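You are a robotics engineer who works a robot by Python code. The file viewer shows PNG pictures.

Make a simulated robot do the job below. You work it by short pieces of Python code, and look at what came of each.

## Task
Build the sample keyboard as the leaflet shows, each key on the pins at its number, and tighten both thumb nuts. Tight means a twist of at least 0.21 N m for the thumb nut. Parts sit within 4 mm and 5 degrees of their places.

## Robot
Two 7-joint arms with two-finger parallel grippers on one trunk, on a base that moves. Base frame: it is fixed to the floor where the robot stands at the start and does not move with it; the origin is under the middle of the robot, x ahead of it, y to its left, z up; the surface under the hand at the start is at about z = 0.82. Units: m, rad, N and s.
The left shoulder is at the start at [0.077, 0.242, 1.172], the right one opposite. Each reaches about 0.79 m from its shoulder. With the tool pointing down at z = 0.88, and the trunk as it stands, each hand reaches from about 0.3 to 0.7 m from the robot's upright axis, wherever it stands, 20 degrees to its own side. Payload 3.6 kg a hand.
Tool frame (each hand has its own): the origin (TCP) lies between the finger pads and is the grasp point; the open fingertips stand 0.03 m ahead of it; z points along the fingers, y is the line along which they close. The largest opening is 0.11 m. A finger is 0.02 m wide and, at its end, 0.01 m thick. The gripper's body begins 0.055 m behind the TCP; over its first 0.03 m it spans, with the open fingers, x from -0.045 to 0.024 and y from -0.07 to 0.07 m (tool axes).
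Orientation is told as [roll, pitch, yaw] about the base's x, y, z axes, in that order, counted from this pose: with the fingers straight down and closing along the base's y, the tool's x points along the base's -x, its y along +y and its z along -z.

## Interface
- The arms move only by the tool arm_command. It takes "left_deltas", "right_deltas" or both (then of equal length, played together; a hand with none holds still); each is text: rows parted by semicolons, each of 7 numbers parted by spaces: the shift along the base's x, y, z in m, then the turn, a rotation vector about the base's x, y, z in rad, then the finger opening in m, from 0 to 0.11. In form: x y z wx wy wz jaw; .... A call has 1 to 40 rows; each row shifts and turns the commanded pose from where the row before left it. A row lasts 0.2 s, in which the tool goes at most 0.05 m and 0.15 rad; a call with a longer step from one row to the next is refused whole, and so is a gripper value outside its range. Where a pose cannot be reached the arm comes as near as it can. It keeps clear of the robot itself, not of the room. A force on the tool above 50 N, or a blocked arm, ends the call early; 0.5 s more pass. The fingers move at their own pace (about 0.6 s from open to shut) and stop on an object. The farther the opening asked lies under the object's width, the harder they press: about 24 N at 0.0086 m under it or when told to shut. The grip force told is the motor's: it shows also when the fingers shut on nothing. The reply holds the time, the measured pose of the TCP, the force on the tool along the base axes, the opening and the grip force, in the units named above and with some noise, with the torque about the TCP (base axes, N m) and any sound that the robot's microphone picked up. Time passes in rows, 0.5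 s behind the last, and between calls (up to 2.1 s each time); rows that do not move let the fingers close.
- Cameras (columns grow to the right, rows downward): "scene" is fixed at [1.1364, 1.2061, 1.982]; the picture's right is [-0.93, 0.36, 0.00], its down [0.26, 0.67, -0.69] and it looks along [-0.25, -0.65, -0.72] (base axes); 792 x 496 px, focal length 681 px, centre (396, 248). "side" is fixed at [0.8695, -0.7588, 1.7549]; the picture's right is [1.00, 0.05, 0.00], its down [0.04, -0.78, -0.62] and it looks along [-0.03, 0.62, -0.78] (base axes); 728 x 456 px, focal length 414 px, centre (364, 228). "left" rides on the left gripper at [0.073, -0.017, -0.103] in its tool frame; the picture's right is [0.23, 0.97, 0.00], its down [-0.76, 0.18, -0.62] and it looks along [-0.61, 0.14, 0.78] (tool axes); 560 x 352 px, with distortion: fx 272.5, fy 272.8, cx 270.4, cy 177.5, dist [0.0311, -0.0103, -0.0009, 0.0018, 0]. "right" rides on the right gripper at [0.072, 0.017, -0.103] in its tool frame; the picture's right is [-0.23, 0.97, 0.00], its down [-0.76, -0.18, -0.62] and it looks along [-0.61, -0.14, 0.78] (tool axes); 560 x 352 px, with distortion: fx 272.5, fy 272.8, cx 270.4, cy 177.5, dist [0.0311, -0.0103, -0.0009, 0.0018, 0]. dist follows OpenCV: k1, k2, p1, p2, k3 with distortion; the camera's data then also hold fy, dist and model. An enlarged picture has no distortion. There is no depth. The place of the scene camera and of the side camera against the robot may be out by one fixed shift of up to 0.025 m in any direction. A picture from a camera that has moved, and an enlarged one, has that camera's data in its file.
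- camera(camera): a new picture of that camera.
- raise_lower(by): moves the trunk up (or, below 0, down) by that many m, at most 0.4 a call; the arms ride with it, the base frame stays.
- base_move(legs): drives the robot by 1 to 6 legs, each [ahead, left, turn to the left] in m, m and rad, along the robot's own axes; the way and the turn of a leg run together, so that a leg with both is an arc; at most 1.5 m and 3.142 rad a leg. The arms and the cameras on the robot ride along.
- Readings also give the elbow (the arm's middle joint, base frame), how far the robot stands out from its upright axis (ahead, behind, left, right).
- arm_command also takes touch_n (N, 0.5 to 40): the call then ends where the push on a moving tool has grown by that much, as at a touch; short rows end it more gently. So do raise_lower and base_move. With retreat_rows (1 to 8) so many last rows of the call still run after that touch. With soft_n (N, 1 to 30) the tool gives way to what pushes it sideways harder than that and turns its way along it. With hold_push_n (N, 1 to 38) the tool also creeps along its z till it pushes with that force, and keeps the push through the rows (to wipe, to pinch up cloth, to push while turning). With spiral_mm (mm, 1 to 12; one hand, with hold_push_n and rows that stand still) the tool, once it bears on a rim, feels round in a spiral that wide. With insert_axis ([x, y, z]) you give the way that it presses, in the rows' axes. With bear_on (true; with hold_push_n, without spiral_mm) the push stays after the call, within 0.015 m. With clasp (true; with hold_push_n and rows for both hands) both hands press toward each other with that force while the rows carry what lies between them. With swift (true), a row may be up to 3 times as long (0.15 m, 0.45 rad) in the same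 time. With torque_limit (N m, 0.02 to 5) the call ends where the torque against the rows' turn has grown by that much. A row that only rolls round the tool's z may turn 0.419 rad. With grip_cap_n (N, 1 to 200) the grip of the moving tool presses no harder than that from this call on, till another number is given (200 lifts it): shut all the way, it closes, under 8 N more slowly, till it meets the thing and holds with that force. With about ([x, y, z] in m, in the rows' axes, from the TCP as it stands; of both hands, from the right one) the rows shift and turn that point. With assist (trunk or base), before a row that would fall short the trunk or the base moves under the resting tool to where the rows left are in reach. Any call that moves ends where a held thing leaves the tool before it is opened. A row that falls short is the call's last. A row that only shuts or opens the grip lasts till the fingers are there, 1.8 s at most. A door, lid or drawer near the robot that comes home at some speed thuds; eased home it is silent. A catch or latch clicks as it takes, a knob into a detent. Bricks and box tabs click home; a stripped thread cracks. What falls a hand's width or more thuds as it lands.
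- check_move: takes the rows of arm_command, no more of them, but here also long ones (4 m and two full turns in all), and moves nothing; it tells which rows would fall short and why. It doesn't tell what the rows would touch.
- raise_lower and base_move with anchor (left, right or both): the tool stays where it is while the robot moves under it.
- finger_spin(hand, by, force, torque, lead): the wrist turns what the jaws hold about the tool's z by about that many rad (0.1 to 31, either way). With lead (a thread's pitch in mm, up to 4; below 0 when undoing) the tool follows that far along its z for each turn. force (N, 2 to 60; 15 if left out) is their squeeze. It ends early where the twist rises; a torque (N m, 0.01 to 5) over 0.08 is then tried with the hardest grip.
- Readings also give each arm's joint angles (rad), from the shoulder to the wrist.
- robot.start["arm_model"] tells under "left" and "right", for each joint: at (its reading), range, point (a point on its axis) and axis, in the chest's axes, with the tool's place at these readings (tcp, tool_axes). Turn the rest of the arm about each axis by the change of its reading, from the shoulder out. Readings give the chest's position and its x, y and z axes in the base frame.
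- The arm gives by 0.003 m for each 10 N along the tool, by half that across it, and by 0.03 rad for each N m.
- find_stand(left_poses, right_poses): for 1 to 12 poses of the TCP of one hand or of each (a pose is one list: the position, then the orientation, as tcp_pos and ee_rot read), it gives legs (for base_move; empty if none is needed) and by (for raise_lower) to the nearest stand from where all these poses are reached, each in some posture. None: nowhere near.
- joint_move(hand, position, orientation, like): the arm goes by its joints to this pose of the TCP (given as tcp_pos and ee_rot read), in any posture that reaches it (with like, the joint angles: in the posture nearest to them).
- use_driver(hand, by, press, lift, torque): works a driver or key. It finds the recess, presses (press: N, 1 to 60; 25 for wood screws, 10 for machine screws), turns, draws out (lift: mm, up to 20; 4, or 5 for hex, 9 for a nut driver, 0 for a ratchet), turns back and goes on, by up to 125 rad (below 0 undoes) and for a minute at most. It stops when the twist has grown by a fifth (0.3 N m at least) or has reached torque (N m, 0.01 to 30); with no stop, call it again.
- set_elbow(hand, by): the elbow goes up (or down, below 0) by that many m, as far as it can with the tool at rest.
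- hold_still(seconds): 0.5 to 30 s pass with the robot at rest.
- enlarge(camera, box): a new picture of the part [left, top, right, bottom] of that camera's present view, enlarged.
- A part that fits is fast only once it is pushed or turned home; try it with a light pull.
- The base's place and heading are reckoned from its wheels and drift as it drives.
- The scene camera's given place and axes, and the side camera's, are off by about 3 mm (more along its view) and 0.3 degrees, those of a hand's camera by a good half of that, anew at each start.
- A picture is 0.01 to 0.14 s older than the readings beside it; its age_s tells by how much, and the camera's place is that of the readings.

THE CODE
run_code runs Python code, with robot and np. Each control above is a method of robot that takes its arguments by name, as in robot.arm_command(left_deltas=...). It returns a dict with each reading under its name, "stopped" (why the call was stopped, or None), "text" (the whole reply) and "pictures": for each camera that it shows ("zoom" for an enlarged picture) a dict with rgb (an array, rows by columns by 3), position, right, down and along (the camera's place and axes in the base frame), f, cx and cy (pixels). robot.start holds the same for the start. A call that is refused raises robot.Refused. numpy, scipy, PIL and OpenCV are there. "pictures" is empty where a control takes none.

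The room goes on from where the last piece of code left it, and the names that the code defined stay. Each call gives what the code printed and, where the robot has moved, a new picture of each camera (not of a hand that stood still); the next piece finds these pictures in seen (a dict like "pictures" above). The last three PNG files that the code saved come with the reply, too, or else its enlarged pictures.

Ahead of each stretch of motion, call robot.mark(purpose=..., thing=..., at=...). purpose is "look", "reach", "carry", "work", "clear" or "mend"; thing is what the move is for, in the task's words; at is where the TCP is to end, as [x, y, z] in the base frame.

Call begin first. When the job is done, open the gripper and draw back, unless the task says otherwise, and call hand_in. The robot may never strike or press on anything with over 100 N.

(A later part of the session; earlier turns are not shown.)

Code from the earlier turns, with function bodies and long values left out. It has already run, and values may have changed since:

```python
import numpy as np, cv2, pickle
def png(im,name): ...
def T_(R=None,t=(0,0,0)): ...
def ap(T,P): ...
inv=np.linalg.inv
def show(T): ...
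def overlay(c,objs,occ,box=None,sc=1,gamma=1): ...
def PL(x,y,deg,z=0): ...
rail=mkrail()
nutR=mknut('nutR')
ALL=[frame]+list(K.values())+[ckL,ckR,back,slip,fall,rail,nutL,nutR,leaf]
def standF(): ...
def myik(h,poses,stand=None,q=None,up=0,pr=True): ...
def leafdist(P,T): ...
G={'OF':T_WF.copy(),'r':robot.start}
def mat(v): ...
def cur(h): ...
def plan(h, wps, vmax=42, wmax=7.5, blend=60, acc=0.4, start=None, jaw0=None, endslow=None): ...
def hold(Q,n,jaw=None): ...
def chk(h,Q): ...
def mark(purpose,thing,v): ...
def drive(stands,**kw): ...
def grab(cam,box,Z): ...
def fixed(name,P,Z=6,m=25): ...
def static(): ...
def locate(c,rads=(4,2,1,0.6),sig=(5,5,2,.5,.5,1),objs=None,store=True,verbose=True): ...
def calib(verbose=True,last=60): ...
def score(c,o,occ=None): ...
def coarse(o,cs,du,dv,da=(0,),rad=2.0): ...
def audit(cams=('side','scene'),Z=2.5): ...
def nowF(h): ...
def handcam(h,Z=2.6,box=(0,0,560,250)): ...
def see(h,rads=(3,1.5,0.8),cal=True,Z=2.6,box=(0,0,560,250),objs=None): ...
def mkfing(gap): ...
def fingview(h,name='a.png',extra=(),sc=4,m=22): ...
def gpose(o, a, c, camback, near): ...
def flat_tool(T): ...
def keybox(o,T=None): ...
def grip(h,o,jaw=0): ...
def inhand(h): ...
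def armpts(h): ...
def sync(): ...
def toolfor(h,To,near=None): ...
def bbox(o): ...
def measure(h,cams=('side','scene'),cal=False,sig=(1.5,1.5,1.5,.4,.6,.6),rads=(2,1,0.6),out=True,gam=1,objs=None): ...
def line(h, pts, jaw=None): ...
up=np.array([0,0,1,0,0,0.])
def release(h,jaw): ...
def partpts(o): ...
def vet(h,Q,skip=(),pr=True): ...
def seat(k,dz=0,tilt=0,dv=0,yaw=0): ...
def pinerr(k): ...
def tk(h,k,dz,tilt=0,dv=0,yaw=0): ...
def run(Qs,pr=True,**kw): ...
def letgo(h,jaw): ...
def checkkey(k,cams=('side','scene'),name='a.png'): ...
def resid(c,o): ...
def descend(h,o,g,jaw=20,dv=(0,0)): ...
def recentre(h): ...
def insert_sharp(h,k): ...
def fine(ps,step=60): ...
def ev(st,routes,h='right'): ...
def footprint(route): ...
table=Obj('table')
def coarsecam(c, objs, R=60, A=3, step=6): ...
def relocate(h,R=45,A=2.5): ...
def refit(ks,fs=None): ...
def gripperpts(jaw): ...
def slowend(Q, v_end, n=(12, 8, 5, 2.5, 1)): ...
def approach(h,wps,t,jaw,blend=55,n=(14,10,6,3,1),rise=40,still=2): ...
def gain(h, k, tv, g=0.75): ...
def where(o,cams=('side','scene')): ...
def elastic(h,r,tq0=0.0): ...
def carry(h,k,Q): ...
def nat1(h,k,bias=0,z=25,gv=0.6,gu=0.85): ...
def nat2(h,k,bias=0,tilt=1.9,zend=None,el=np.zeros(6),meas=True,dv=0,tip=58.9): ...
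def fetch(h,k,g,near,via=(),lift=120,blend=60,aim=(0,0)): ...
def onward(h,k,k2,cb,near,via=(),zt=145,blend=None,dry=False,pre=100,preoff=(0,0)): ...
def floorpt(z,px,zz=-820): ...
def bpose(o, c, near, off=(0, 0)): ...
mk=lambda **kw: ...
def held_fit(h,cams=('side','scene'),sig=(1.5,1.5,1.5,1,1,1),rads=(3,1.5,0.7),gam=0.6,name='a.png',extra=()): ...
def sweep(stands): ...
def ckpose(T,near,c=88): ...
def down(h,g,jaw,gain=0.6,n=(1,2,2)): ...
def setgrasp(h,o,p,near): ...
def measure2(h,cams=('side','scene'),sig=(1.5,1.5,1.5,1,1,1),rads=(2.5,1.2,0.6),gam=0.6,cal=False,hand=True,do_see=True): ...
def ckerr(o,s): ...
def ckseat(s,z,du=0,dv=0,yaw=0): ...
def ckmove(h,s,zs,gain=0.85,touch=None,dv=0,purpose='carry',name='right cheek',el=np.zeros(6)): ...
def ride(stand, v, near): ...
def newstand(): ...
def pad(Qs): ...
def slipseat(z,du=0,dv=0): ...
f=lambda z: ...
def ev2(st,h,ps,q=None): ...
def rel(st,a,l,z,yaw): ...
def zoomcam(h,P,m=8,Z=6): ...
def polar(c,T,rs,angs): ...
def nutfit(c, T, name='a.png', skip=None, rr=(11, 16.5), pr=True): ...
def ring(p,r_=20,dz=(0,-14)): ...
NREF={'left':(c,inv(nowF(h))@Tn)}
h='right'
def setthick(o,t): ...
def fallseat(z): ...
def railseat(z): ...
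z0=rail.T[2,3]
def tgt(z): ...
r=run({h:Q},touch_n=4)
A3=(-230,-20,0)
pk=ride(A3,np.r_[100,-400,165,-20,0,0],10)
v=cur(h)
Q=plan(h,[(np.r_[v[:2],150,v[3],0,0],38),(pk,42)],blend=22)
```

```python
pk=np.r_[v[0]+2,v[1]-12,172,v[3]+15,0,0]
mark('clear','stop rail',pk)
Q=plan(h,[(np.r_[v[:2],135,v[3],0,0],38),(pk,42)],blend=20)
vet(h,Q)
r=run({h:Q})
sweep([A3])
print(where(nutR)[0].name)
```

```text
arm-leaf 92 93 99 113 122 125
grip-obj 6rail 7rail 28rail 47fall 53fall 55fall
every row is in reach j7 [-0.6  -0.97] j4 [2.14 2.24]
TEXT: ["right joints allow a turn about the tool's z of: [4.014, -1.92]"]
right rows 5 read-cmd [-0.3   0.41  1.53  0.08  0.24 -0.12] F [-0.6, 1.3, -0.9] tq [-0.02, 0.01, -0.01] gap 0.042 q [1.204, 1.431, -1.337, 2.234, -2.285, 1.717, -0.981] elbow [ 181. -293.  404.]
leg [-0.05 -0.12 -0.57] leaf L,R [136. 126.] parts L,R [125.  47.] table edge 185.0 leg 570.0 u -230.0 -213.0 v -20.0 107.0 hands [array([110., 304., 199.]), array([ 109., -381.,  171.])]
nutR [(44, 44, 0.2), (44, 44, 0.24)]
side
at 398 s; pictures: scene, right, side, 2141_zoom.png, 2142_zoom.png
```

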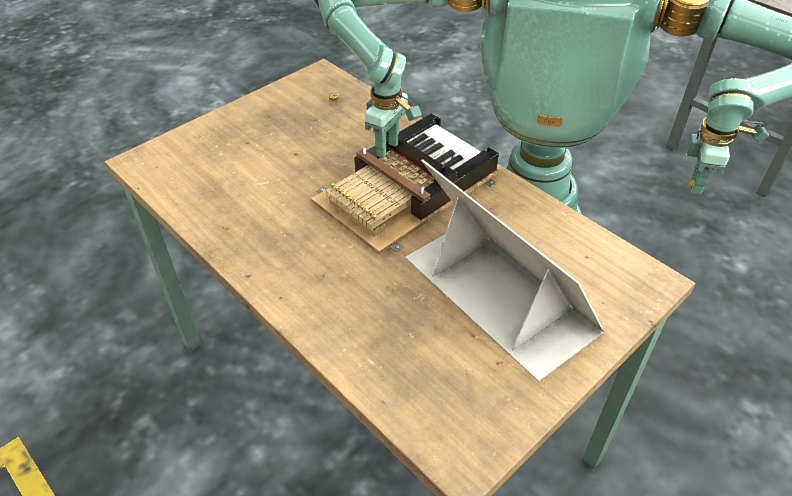

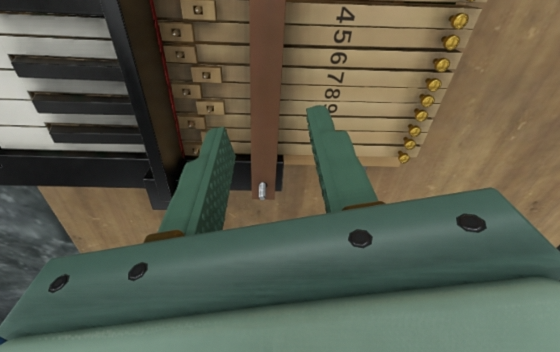

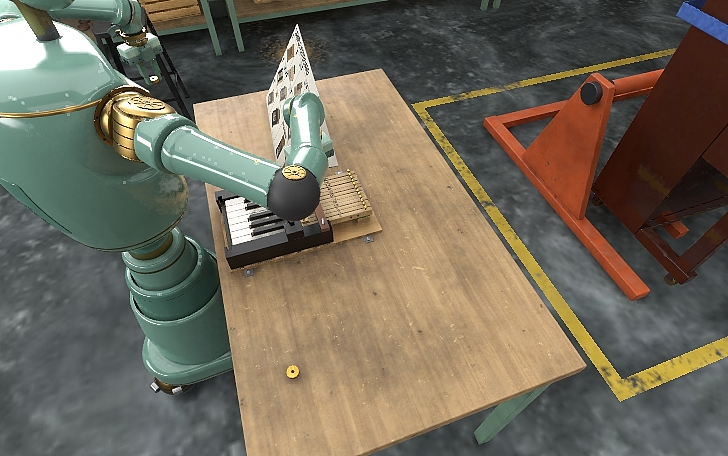

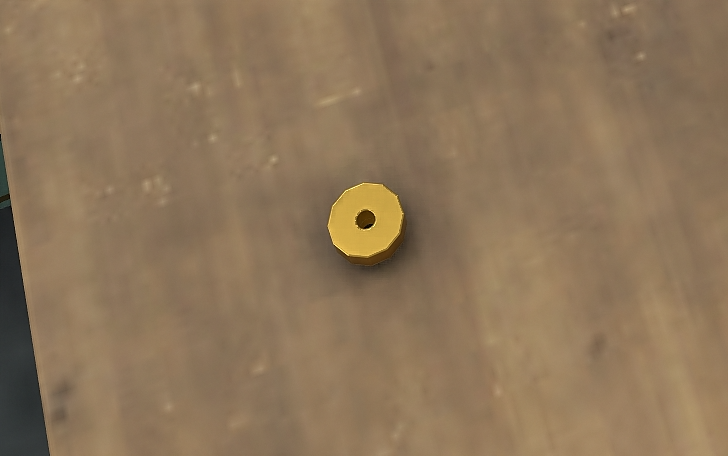

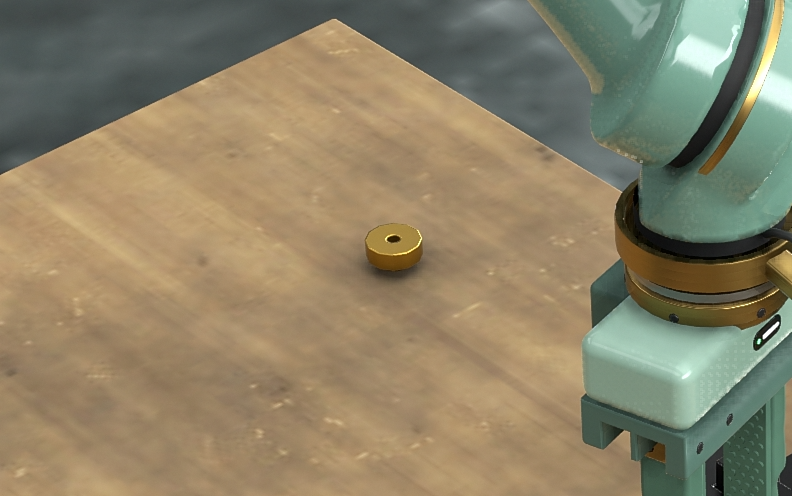

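```python
Tt=T_(None,[*nutR.T[:2,3],14])
q=fixed('side',ring(Tt[:3,3])); Tn,rf,angR=nutfit(q,Tt,name='c.png')
A3=(-240,-20,0)
sweep([A3])
mark('reach','thumb nut',np.r_[Tn[:2,3],33,0,0,0])
r=drive([A3]); print(r['stopped'])
newstand()
c=handcam(h)
png(overlay(c,[table,nutR]+static(),ALL,gamma=0.7),'b.png')
print(cur(h),show(standF()))
```

```text
nut top [  93.29 -429.98   14.  ] flat r 13.15 flat normal 4.8 n 180 mad 0.067
leg [-0.06 -0.12 -0.57] leaf L,R [144. 126.] parts L,R [133.  46.] table edge 188.0 leg 570.0 u -240.0 -216.0 v -20.0 107.0 hands [array([100., 304., 199.]), array([  99., -381.,  171.])]
left TCP [101.41 299.45 199.57 -90.22   0.44   0.05] F [0.1, -0.1, -0.5] tq [0.01, -0.01, 0.01] gap 0.0259 23.7 q [1.408, 1.351, -1.449, 2.283, 2.019, -1.831, -0.061] elbow [-91. 513. 409.]
right TCP [  93.29 -384.62  171.49 -108.22    0.21   -0.34] F [-0.6, -1.0, -0.5] tq [-0.01, -0.01, 0.0] gap 0.042 0.1 q [1.204, 1.431, -1.339, 2.234, -2.286, 1.717, -0.977] elbow [-121. -573.  401.]
legs [[-0.0586, -0.117, -0.5749]] stand xyz [-240.16  -20.92 -820.5 ] rpy [ 0.09  0.01 -0.41] chest [0.2361, -0.1628, 1.2526] [0.9466, 0.3082, -0.0947]
None
[  96.6417 -386.5588  170.77   -107.8754    0.3273   -0.2488] xyz [-240.16  -20.92 -820.5 ] rpy [ 0.09  0.01 -0.41]
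at 400 s; pictures: scene, right, left, side, c.png, b.png
```

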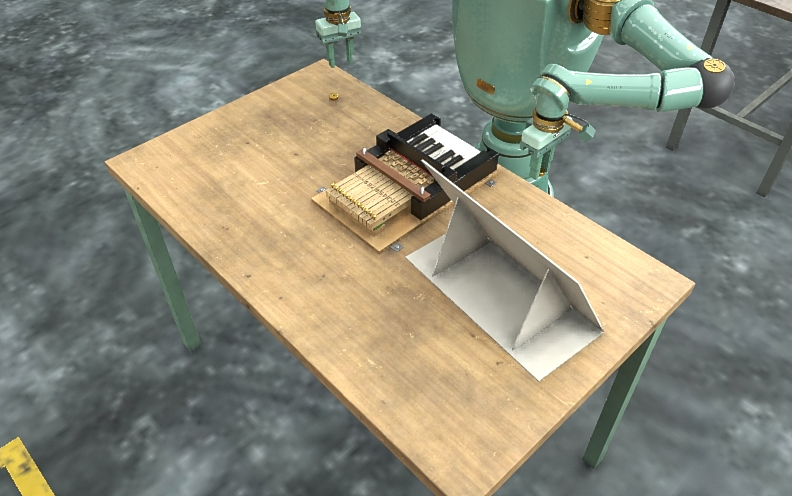

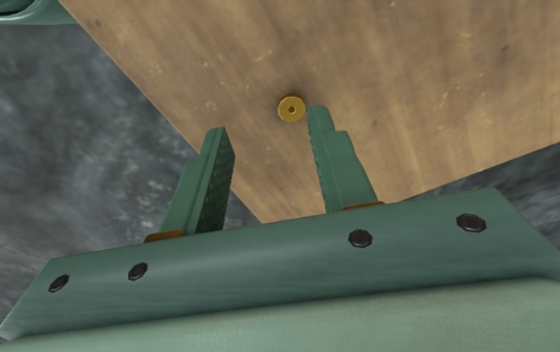

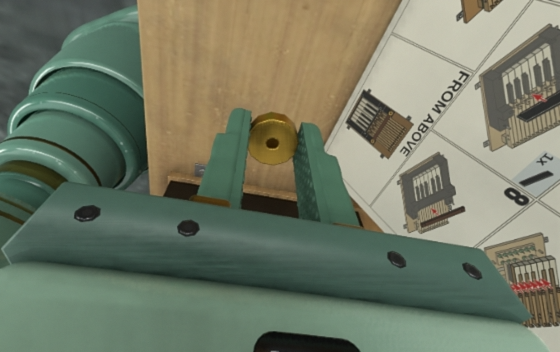

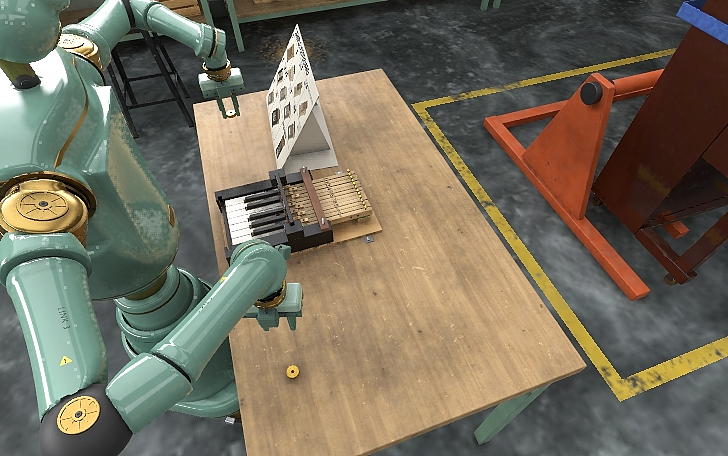

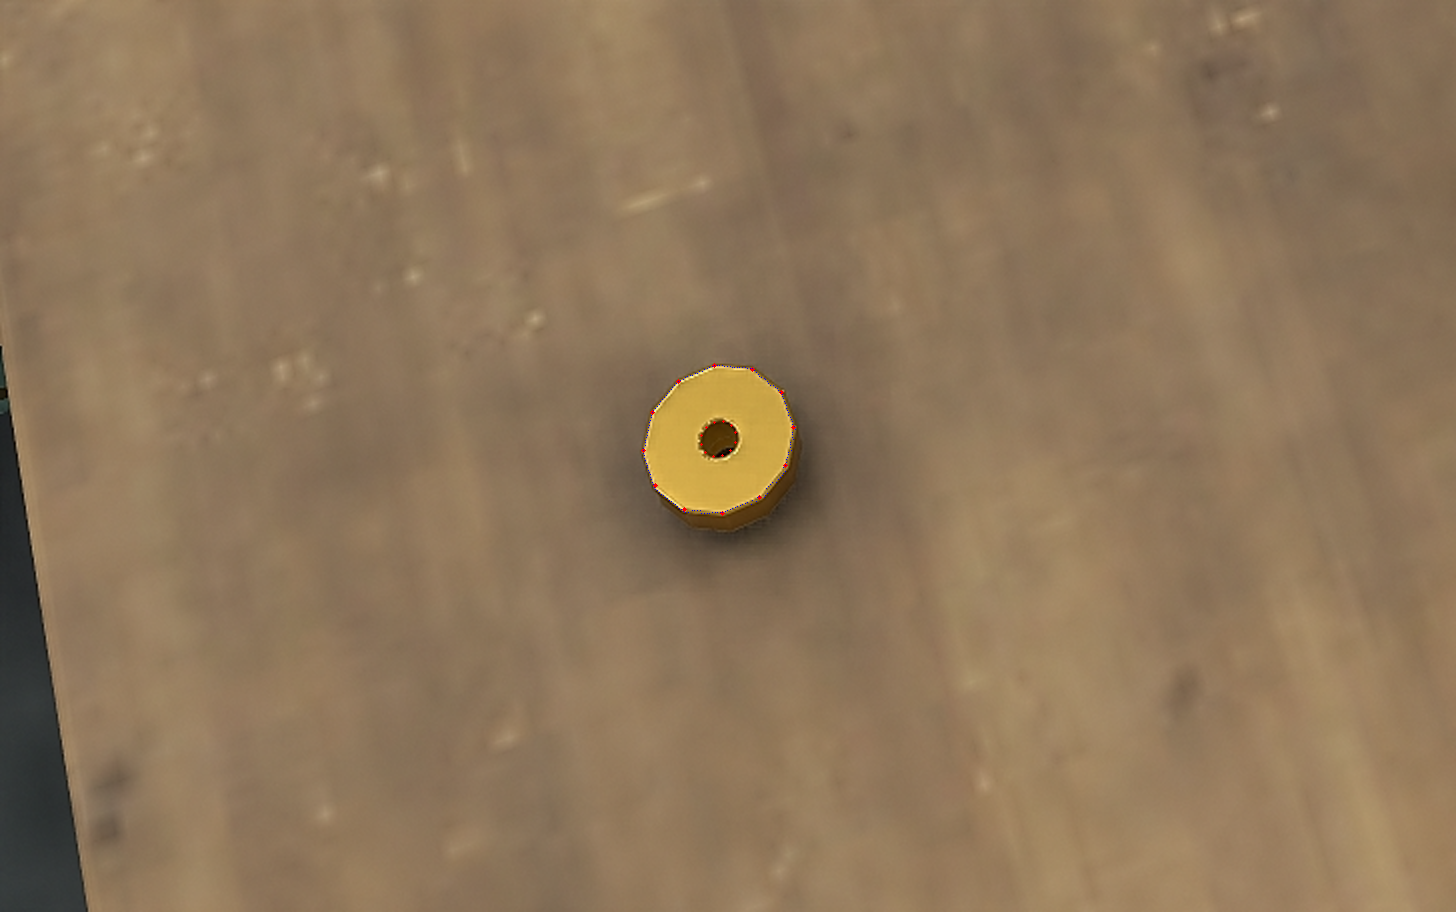

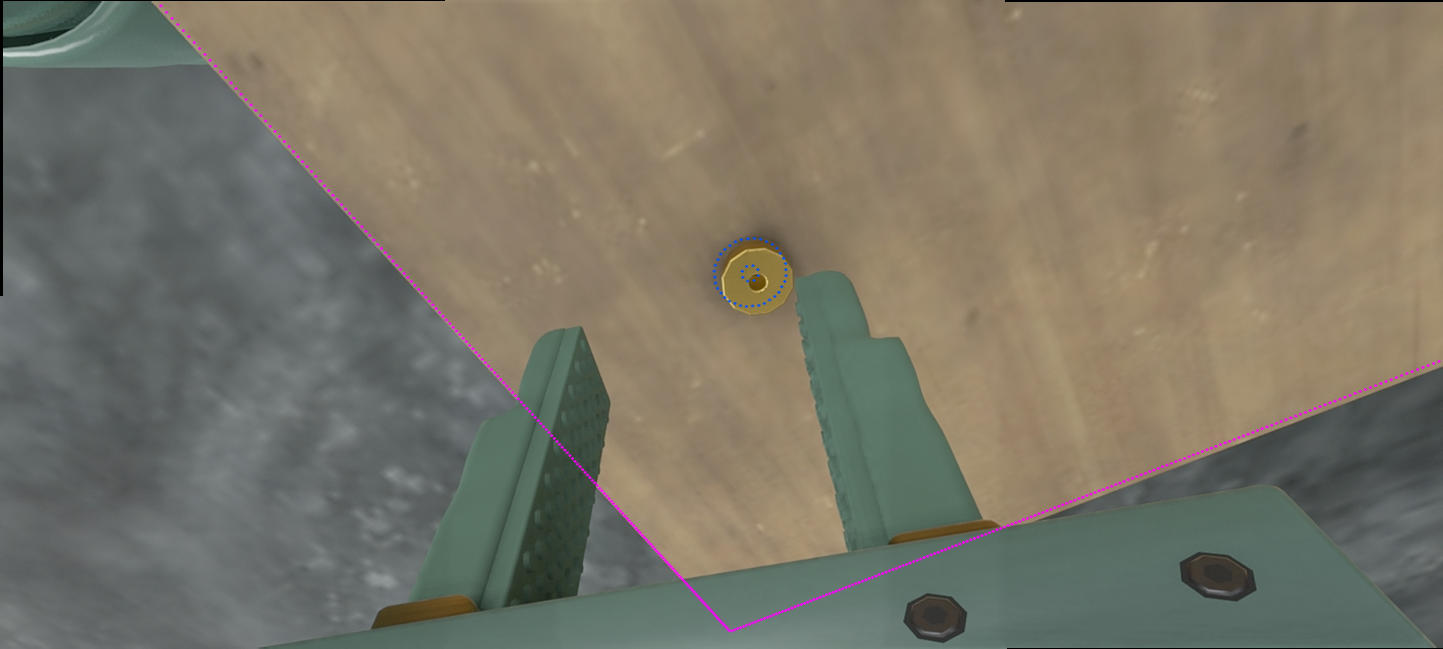

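```python
p=np.array(c.atz(np.array([[757.5,282.]]),14)).ravel(); print(p)
nutR.T=PL(93.35,-430.2,4.8,0)
G['OF']=G['OF']@inv(T_(None,np.r_[nutR.T[:2,3]-p[:2],0])); sync()
c=handcam(h)
png(overlay(c,[table,nutR]+static(),ALL,gamma=0.7),'b.png')
g=np.r_[nutR.T[:2,3],33,-55.2,0,0]
Q=plan(h,[(g+[0,0,62,-6,0,0],42),(g+26*up,40)],blend=35,endslow=0.6)
Q=hold(Q,2)
vet(h,Q)
r=run({h:Q})
Tt=T_(None,[*nutR.T[:2,3],14])
c=zoomcam(h,ring(Tt[:3,3],22)); Tn,rf,ang=nutfit(c,Tt)
print(cur(h))
```

```text
[  94.1651 -435.019    14.    ]
arm-leaf 510 511 515 523 531 540 551 562 566 564 564 564
grip-obj 129nutR 126nutR 118nutR 105nutR 93nutR 81nutR 69nutR 56nutR 30nutR 16nutR 16nutR 16nutR
every row is in reach j7 [-0.98 -1.88] j4 [2.   2.24]
TEXT: ["right joints allow a turn about the tool's z of: [4.887, -1.047]"]
right rows 11 read-cmd [-0.34  0.32 -0.02  0.1  -0.06 -0.16] F [-0.47, 0.44, -0.54] tq [0.0, 0.0, 0.04] gap 0.0402 q [1.011, 1.403, -1.482, 1.995, -2.295, 1.316, -1.883] elbow [-126. -564.  383.]
nut top [  92.2  -430.56   14.  ] flat r 13.32 flat normal 4.6 n 180 mad 0.032
[  93.35   -430.2      59.      -55.1029   -0.0566   -0.1554]
at 403 s; pictures: scene, right, side, b.png, a.png
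```

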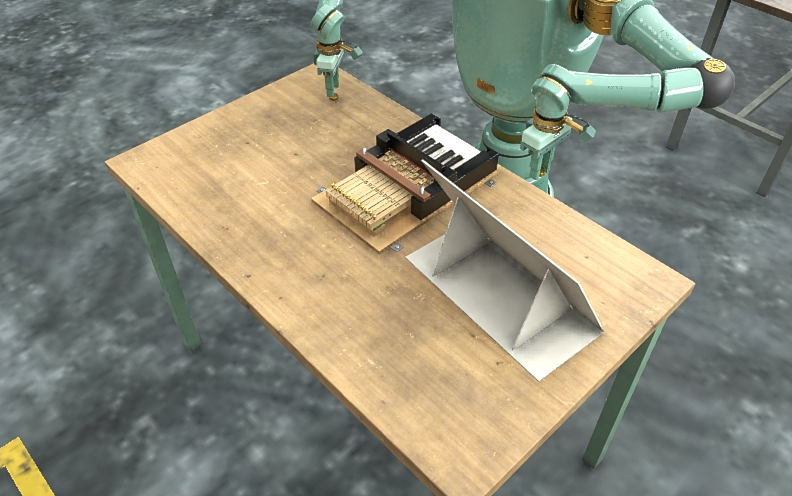

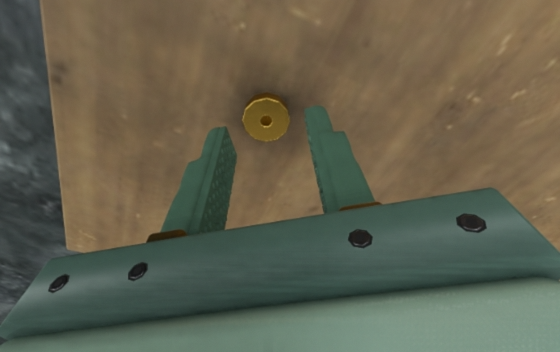

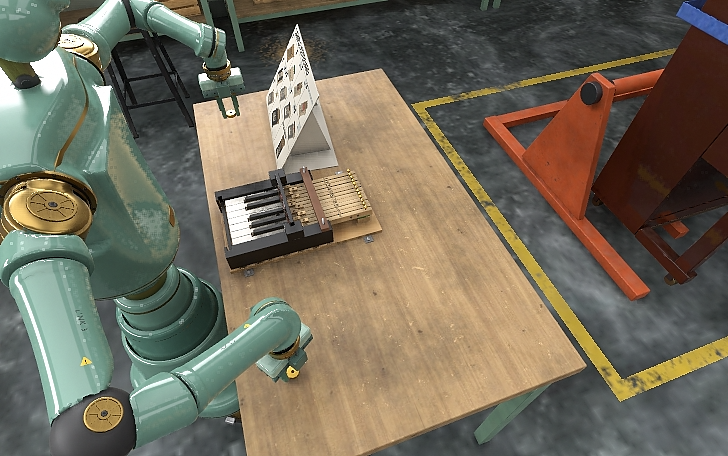

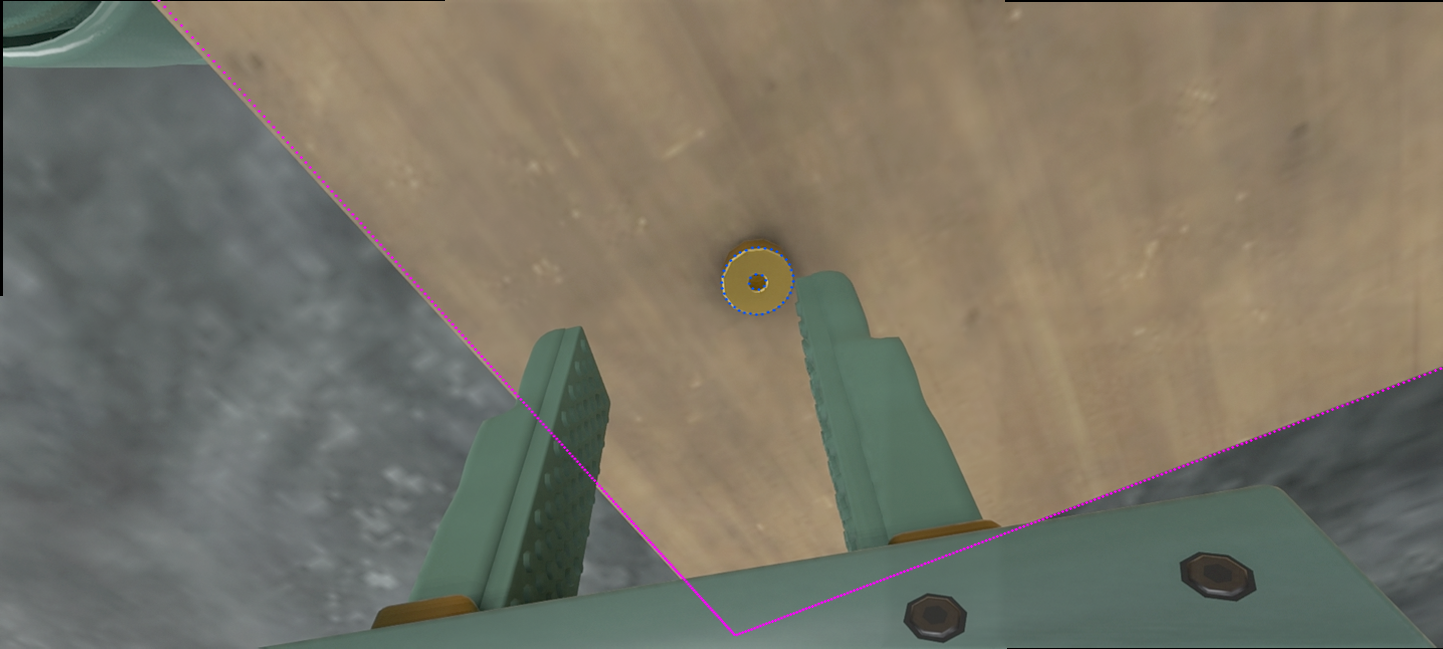

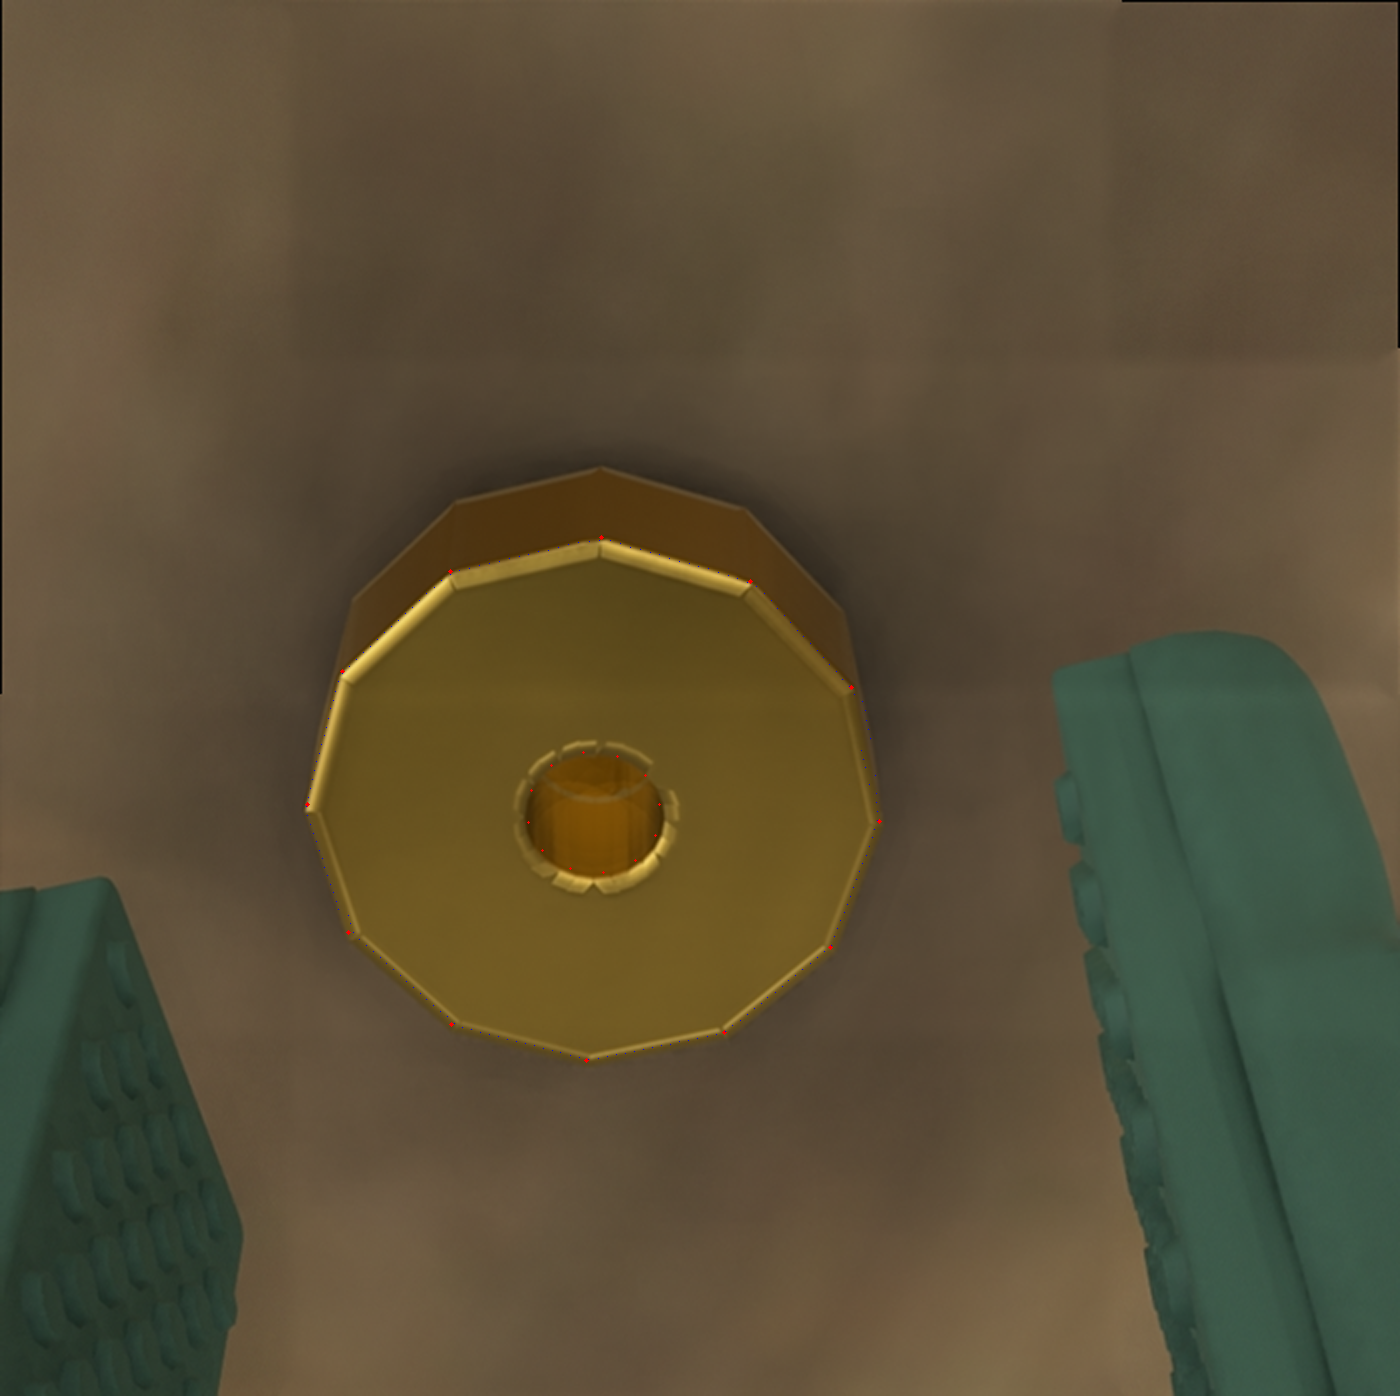

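```python
g=np.r_[Tn[:2,3]+[0.15,0],33,-55.3,0,0]
Q=hold(line(h,[(g+9*up,1),(g+2*up,1),(g,1)],36),2)
r=run({h:Q})
Tt=T_(None,[*Tn[:2,3],14])
c=zoomcam(h,ring(Tt[:3,3],22)); Tn,rf,ang=nutfit(c,Tt)
print(cur(h), 'in tool',np.round(ap(inv(nowF(h)),Tn[:3,3]),2))
fingview(h,'c.png',extra=[nutR],sc=2,m=30)
```

```text
TEXT: ["right joints allow a turn about the tool's z of: [4.887, -1.222]"]
right rows 5 read-cmd [-0.36  2.19  1.14  0.18  0.03 -0.04] F [0.0, -0.05, 0.22] tq [0.04, -0.03, 0.0] gap 0.036 q [0.965, 1.365, -1.499, 1.943, -2.311, 1.25, -1.85] elbow [-117. -560.  368.]
nut top [  92.65 -431.12   14.  ] flat r 13.23 flat normal 4.7 n 180 mad 0.059
[  92.3473 -430.5578   33.      -55.1168    0.0345   -0.0443] in tool [-0.63 -0.09 19.  ]
at 404 s; pictures: scene, right, side, a.png, c.png
```

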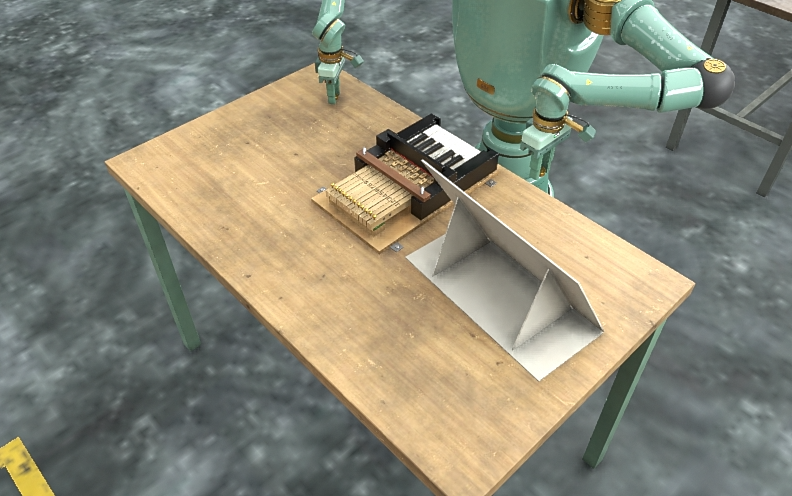

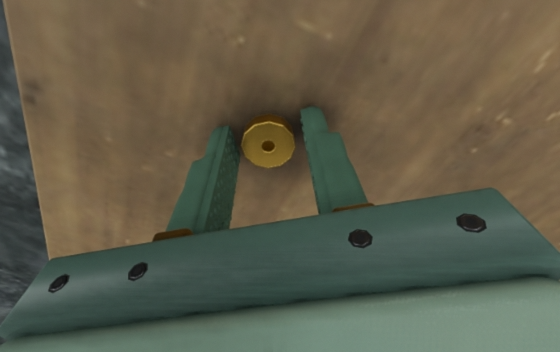

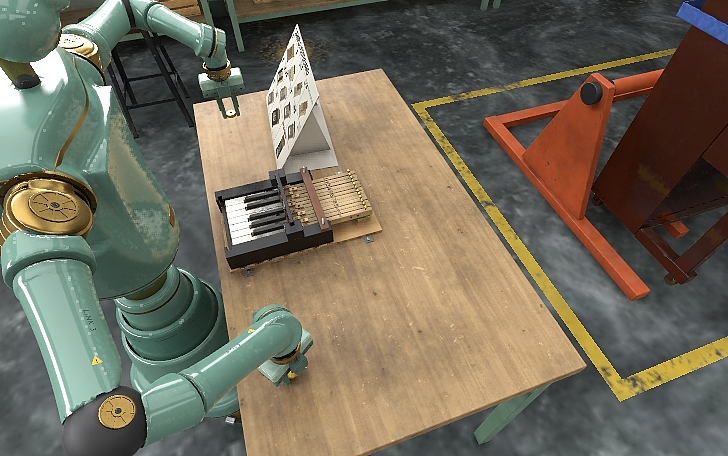

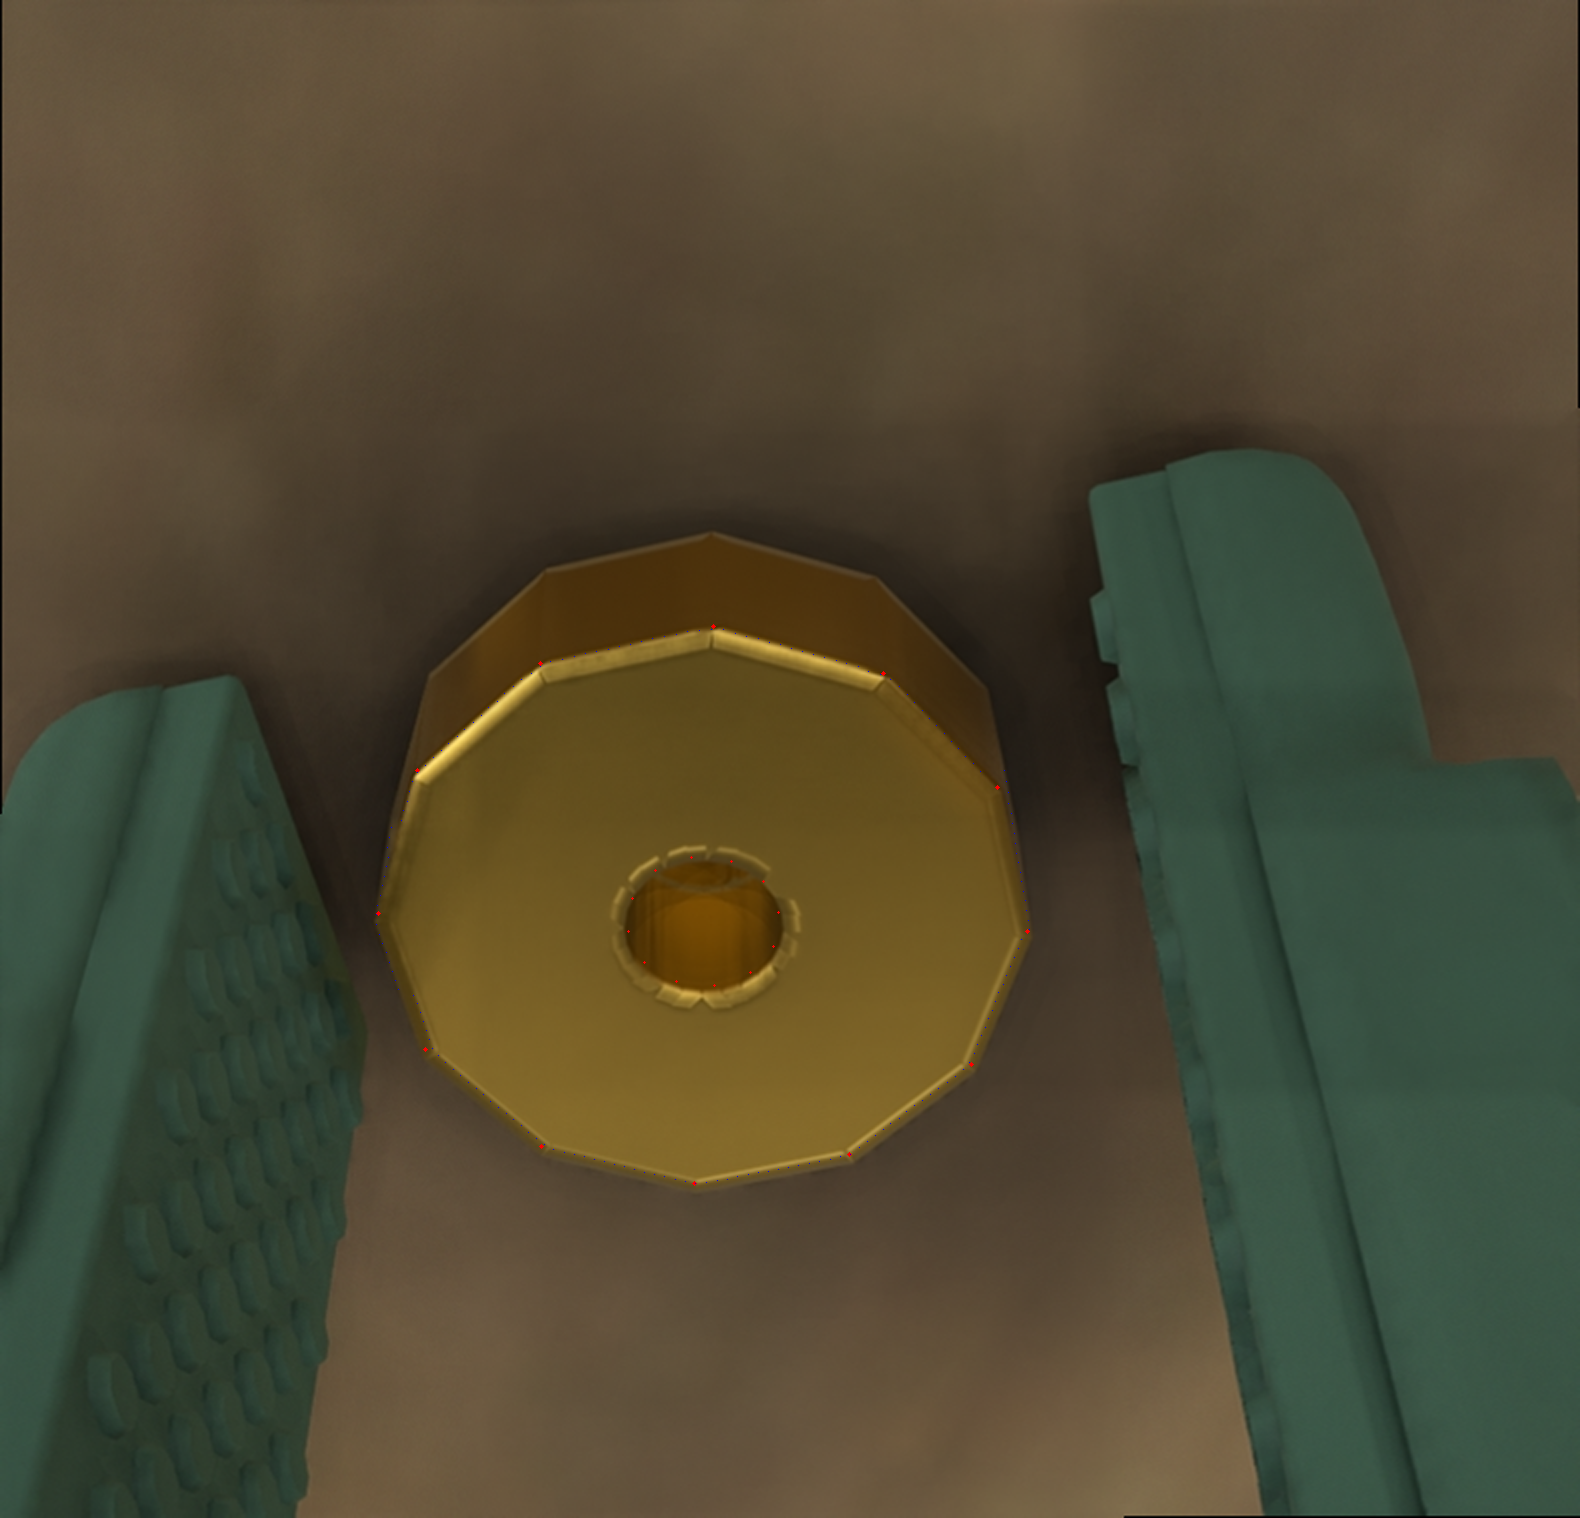

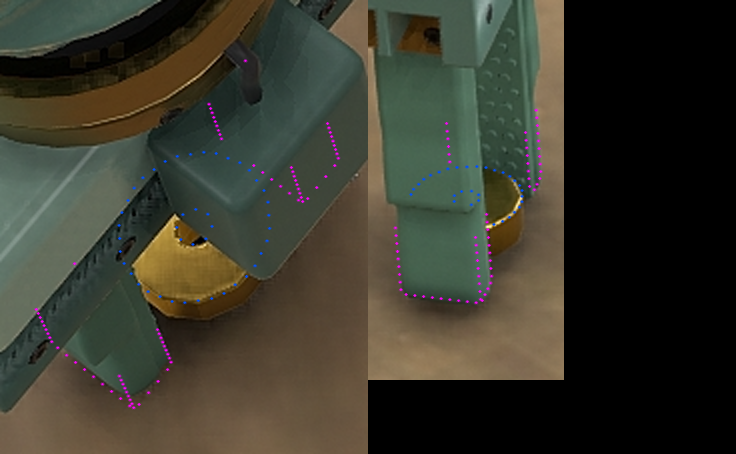

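```python
v=cur(h); g=v+[0.36,-0.52,-0.2,0,0,0]
Q=hold(line(h,[(g,1)],32),1); Q=hold(Q,1,0)
r=run({h:Q}); print(r[h+'_finger_force'])
Tt=T_(None,[*Tn[:2,3],14])
c=zoomcam(h,ring(Tt[:3,3],22)); Tn,rf,ang=nutfit(c,Tt,skip=lambda a: abs(((np.degrees(a)+55.3)%180)-90)<35)
print(cur(h), 'in tool',np.round(ap(inv(nowF(h)),Tn[:3,3]),2))
```

```text
TEXT: ["right joints allow a turn about the tool's z of: [4.887, -1.222]"]
right rows 3 read-cmd [ 0.02 -1.65  0.44 -0.04 -0.09 -0.07] F [0.0, -0.46, 1.03] tq [-0.03, 0.0, 0.0] gap 0.0257 q [0.965, 1.365, -1.497, 1.939, -2.309, 1.251, -1.855] elbow [-117. -560.  368.]
24.0
nut top [  92.49 -430.03   14.  ] flat r 13.19 flat normal 4.5 n 108 mad 0.020
[  92.7073 -431.0778   32.8     -55.1566   -0.0521   -0.1186] in tool [ 1.02  0.4  18.8 ]
at 405 s; pictures: scene, right, side, a.png
```

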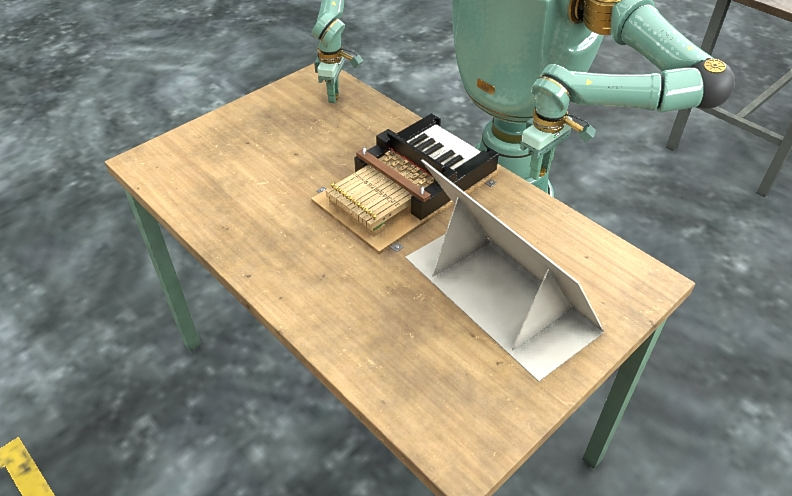

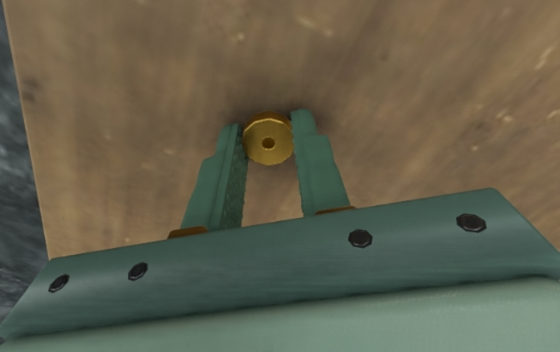

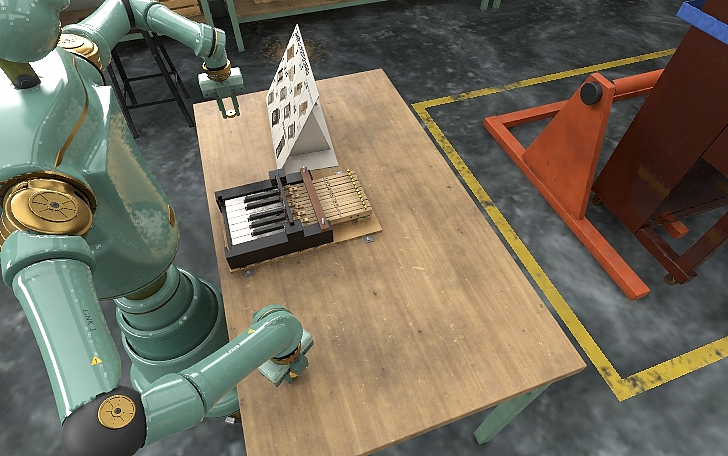

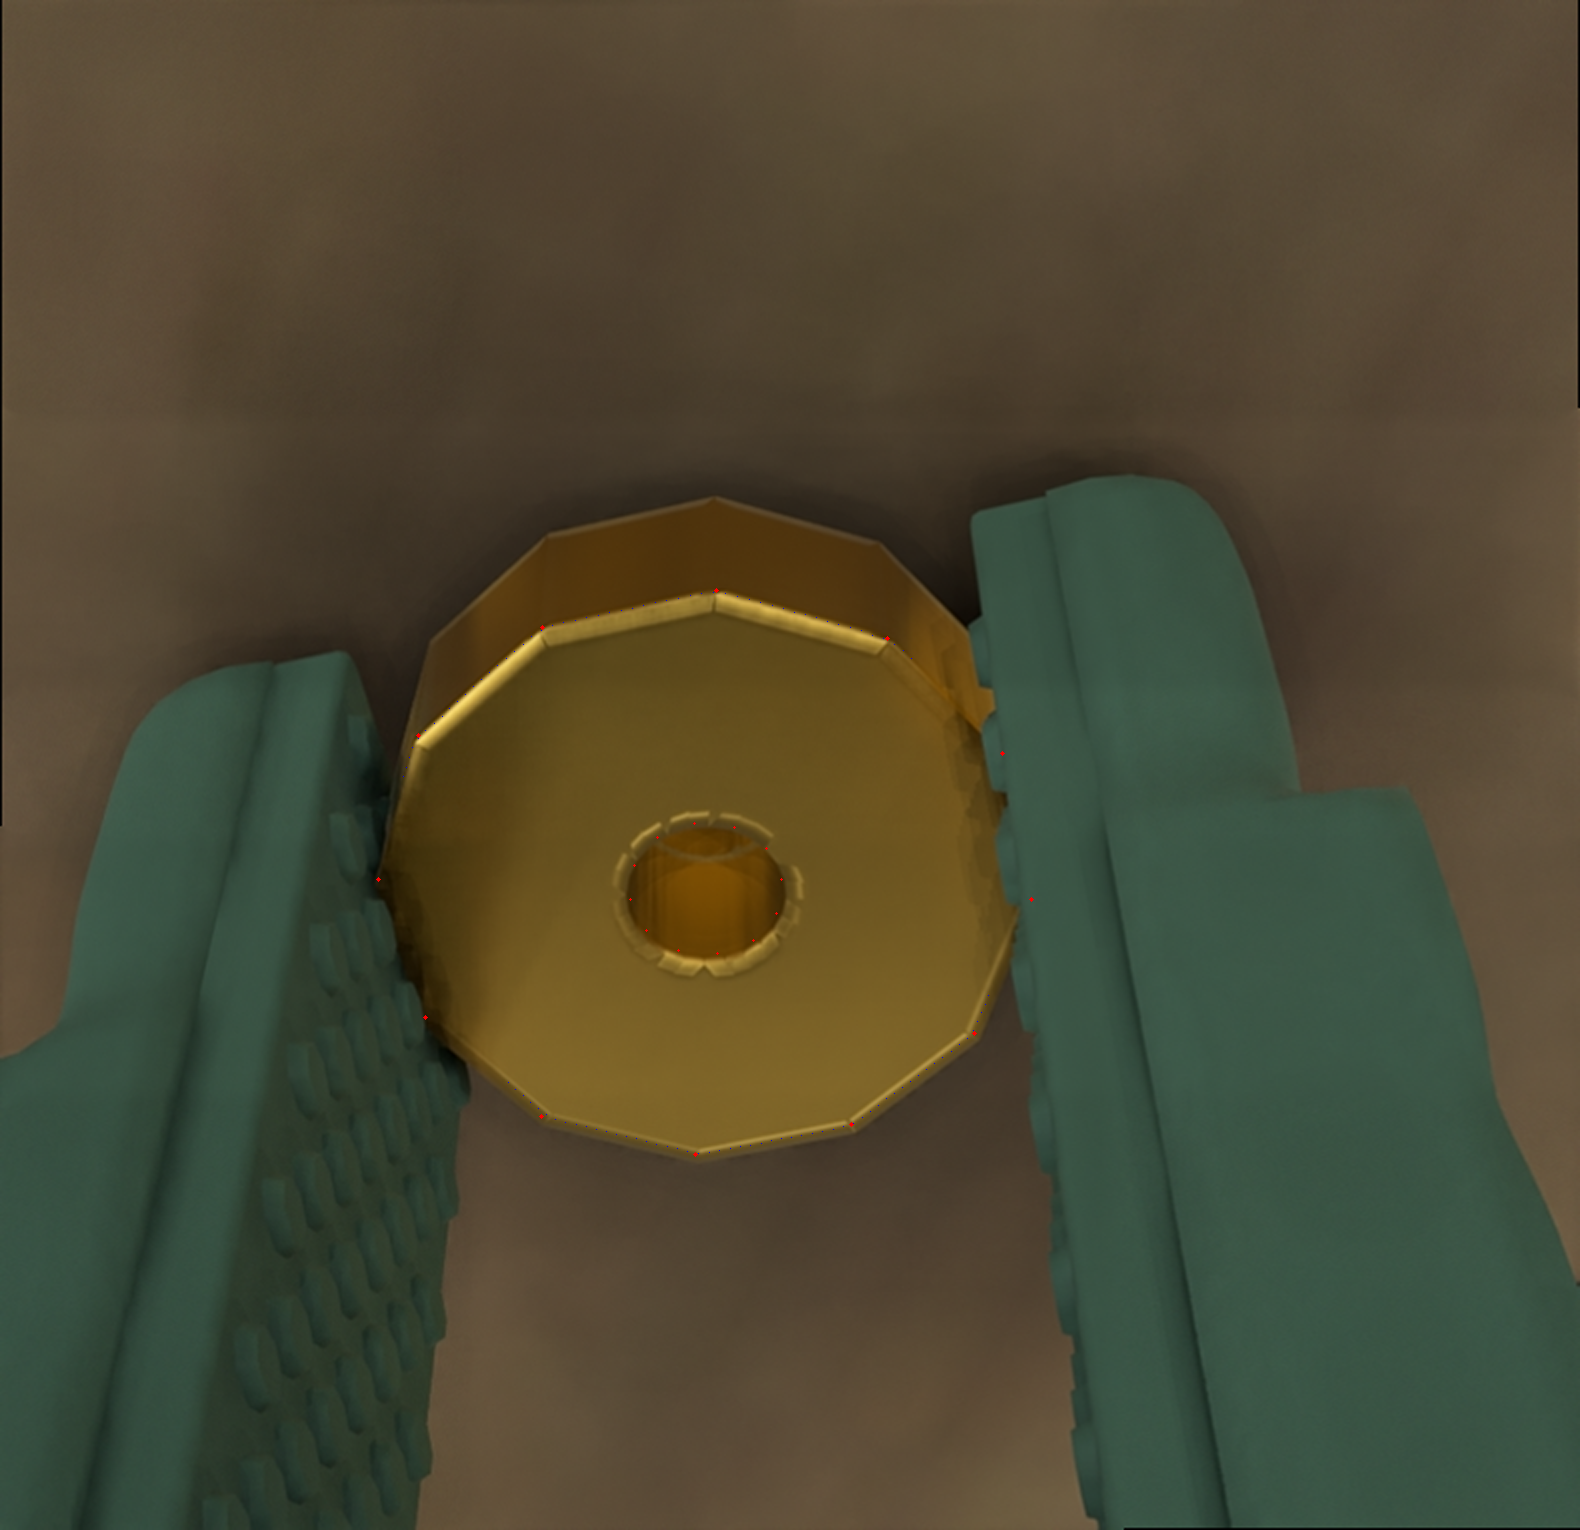

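```python
NREF['right']=(c,inv(nowF(h))@Tn)
nutR.T=PL(Tn[0,3],Tn[1,3],4.6,0); I=inv(nowF(h))@nutR.T; I[:3,3]=[0.85,0.2,33.1]
G['held'][h]=nutR; G['inhand'][h]=I; sync()
def nutpose(h,stud,z,yaw):
    # tool vector that puts the held nut's bottom centre on the stud's axis at height z
    v=np.r_[0,0,0,yaw,0,0]; d=ap(mat(np.r_[v,0]),G['inhand'][h][:3,3]); v[:3]=np.r_[stud,z]-d; return v
SR=(260.5,-102.0); SL=(260.5,102.0)
t=nutpose(h,SR,101,5); v=cur(h); print(t)
Q=plan(h,[(v+70*up,0),(t+[-12,-25,32,-4,0,0],0),(t+14*up,0),(t+3*up,0)],blend=[55,22,8],endslow=0.6)
Q=hold(slowend(Q,t,(2,1)),2)
vet(h,Q)
```

```text
[ 261 -102  134    5    0    0]
arm-leaf 564 564 563 544 507 468 429 390 352 315 278 242 208 204 204 204 204 204
grip-obj 222ckR 224ckR 231ckR 231ckR 207ckR 175ckR 148ckR 126ckR 96ckR 66ckR 45ckR 39frame 27frame 17frame 15frame 15frame 15frame 15frame
part-leaf 618 618 616 598 563 525 489 452 416 379 344 308 277 273 273 273 273 273
part-obj 293frame 293frame 292frame 277ckR 244ckR 209ckR 173ckR 138ckR 104ckR 72ckR 49ckR 42frame 24frame 16frame 15frame 14frame 14frame 14frame
part-chest 315 314 312 304 294 287 282 280 281 284 290 299 310 312 313 313 313 313
every row is in reach j7 [-1.87 -2.61] j4 [1.44 2.08]
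at 405 s; pictures: scene, side
```

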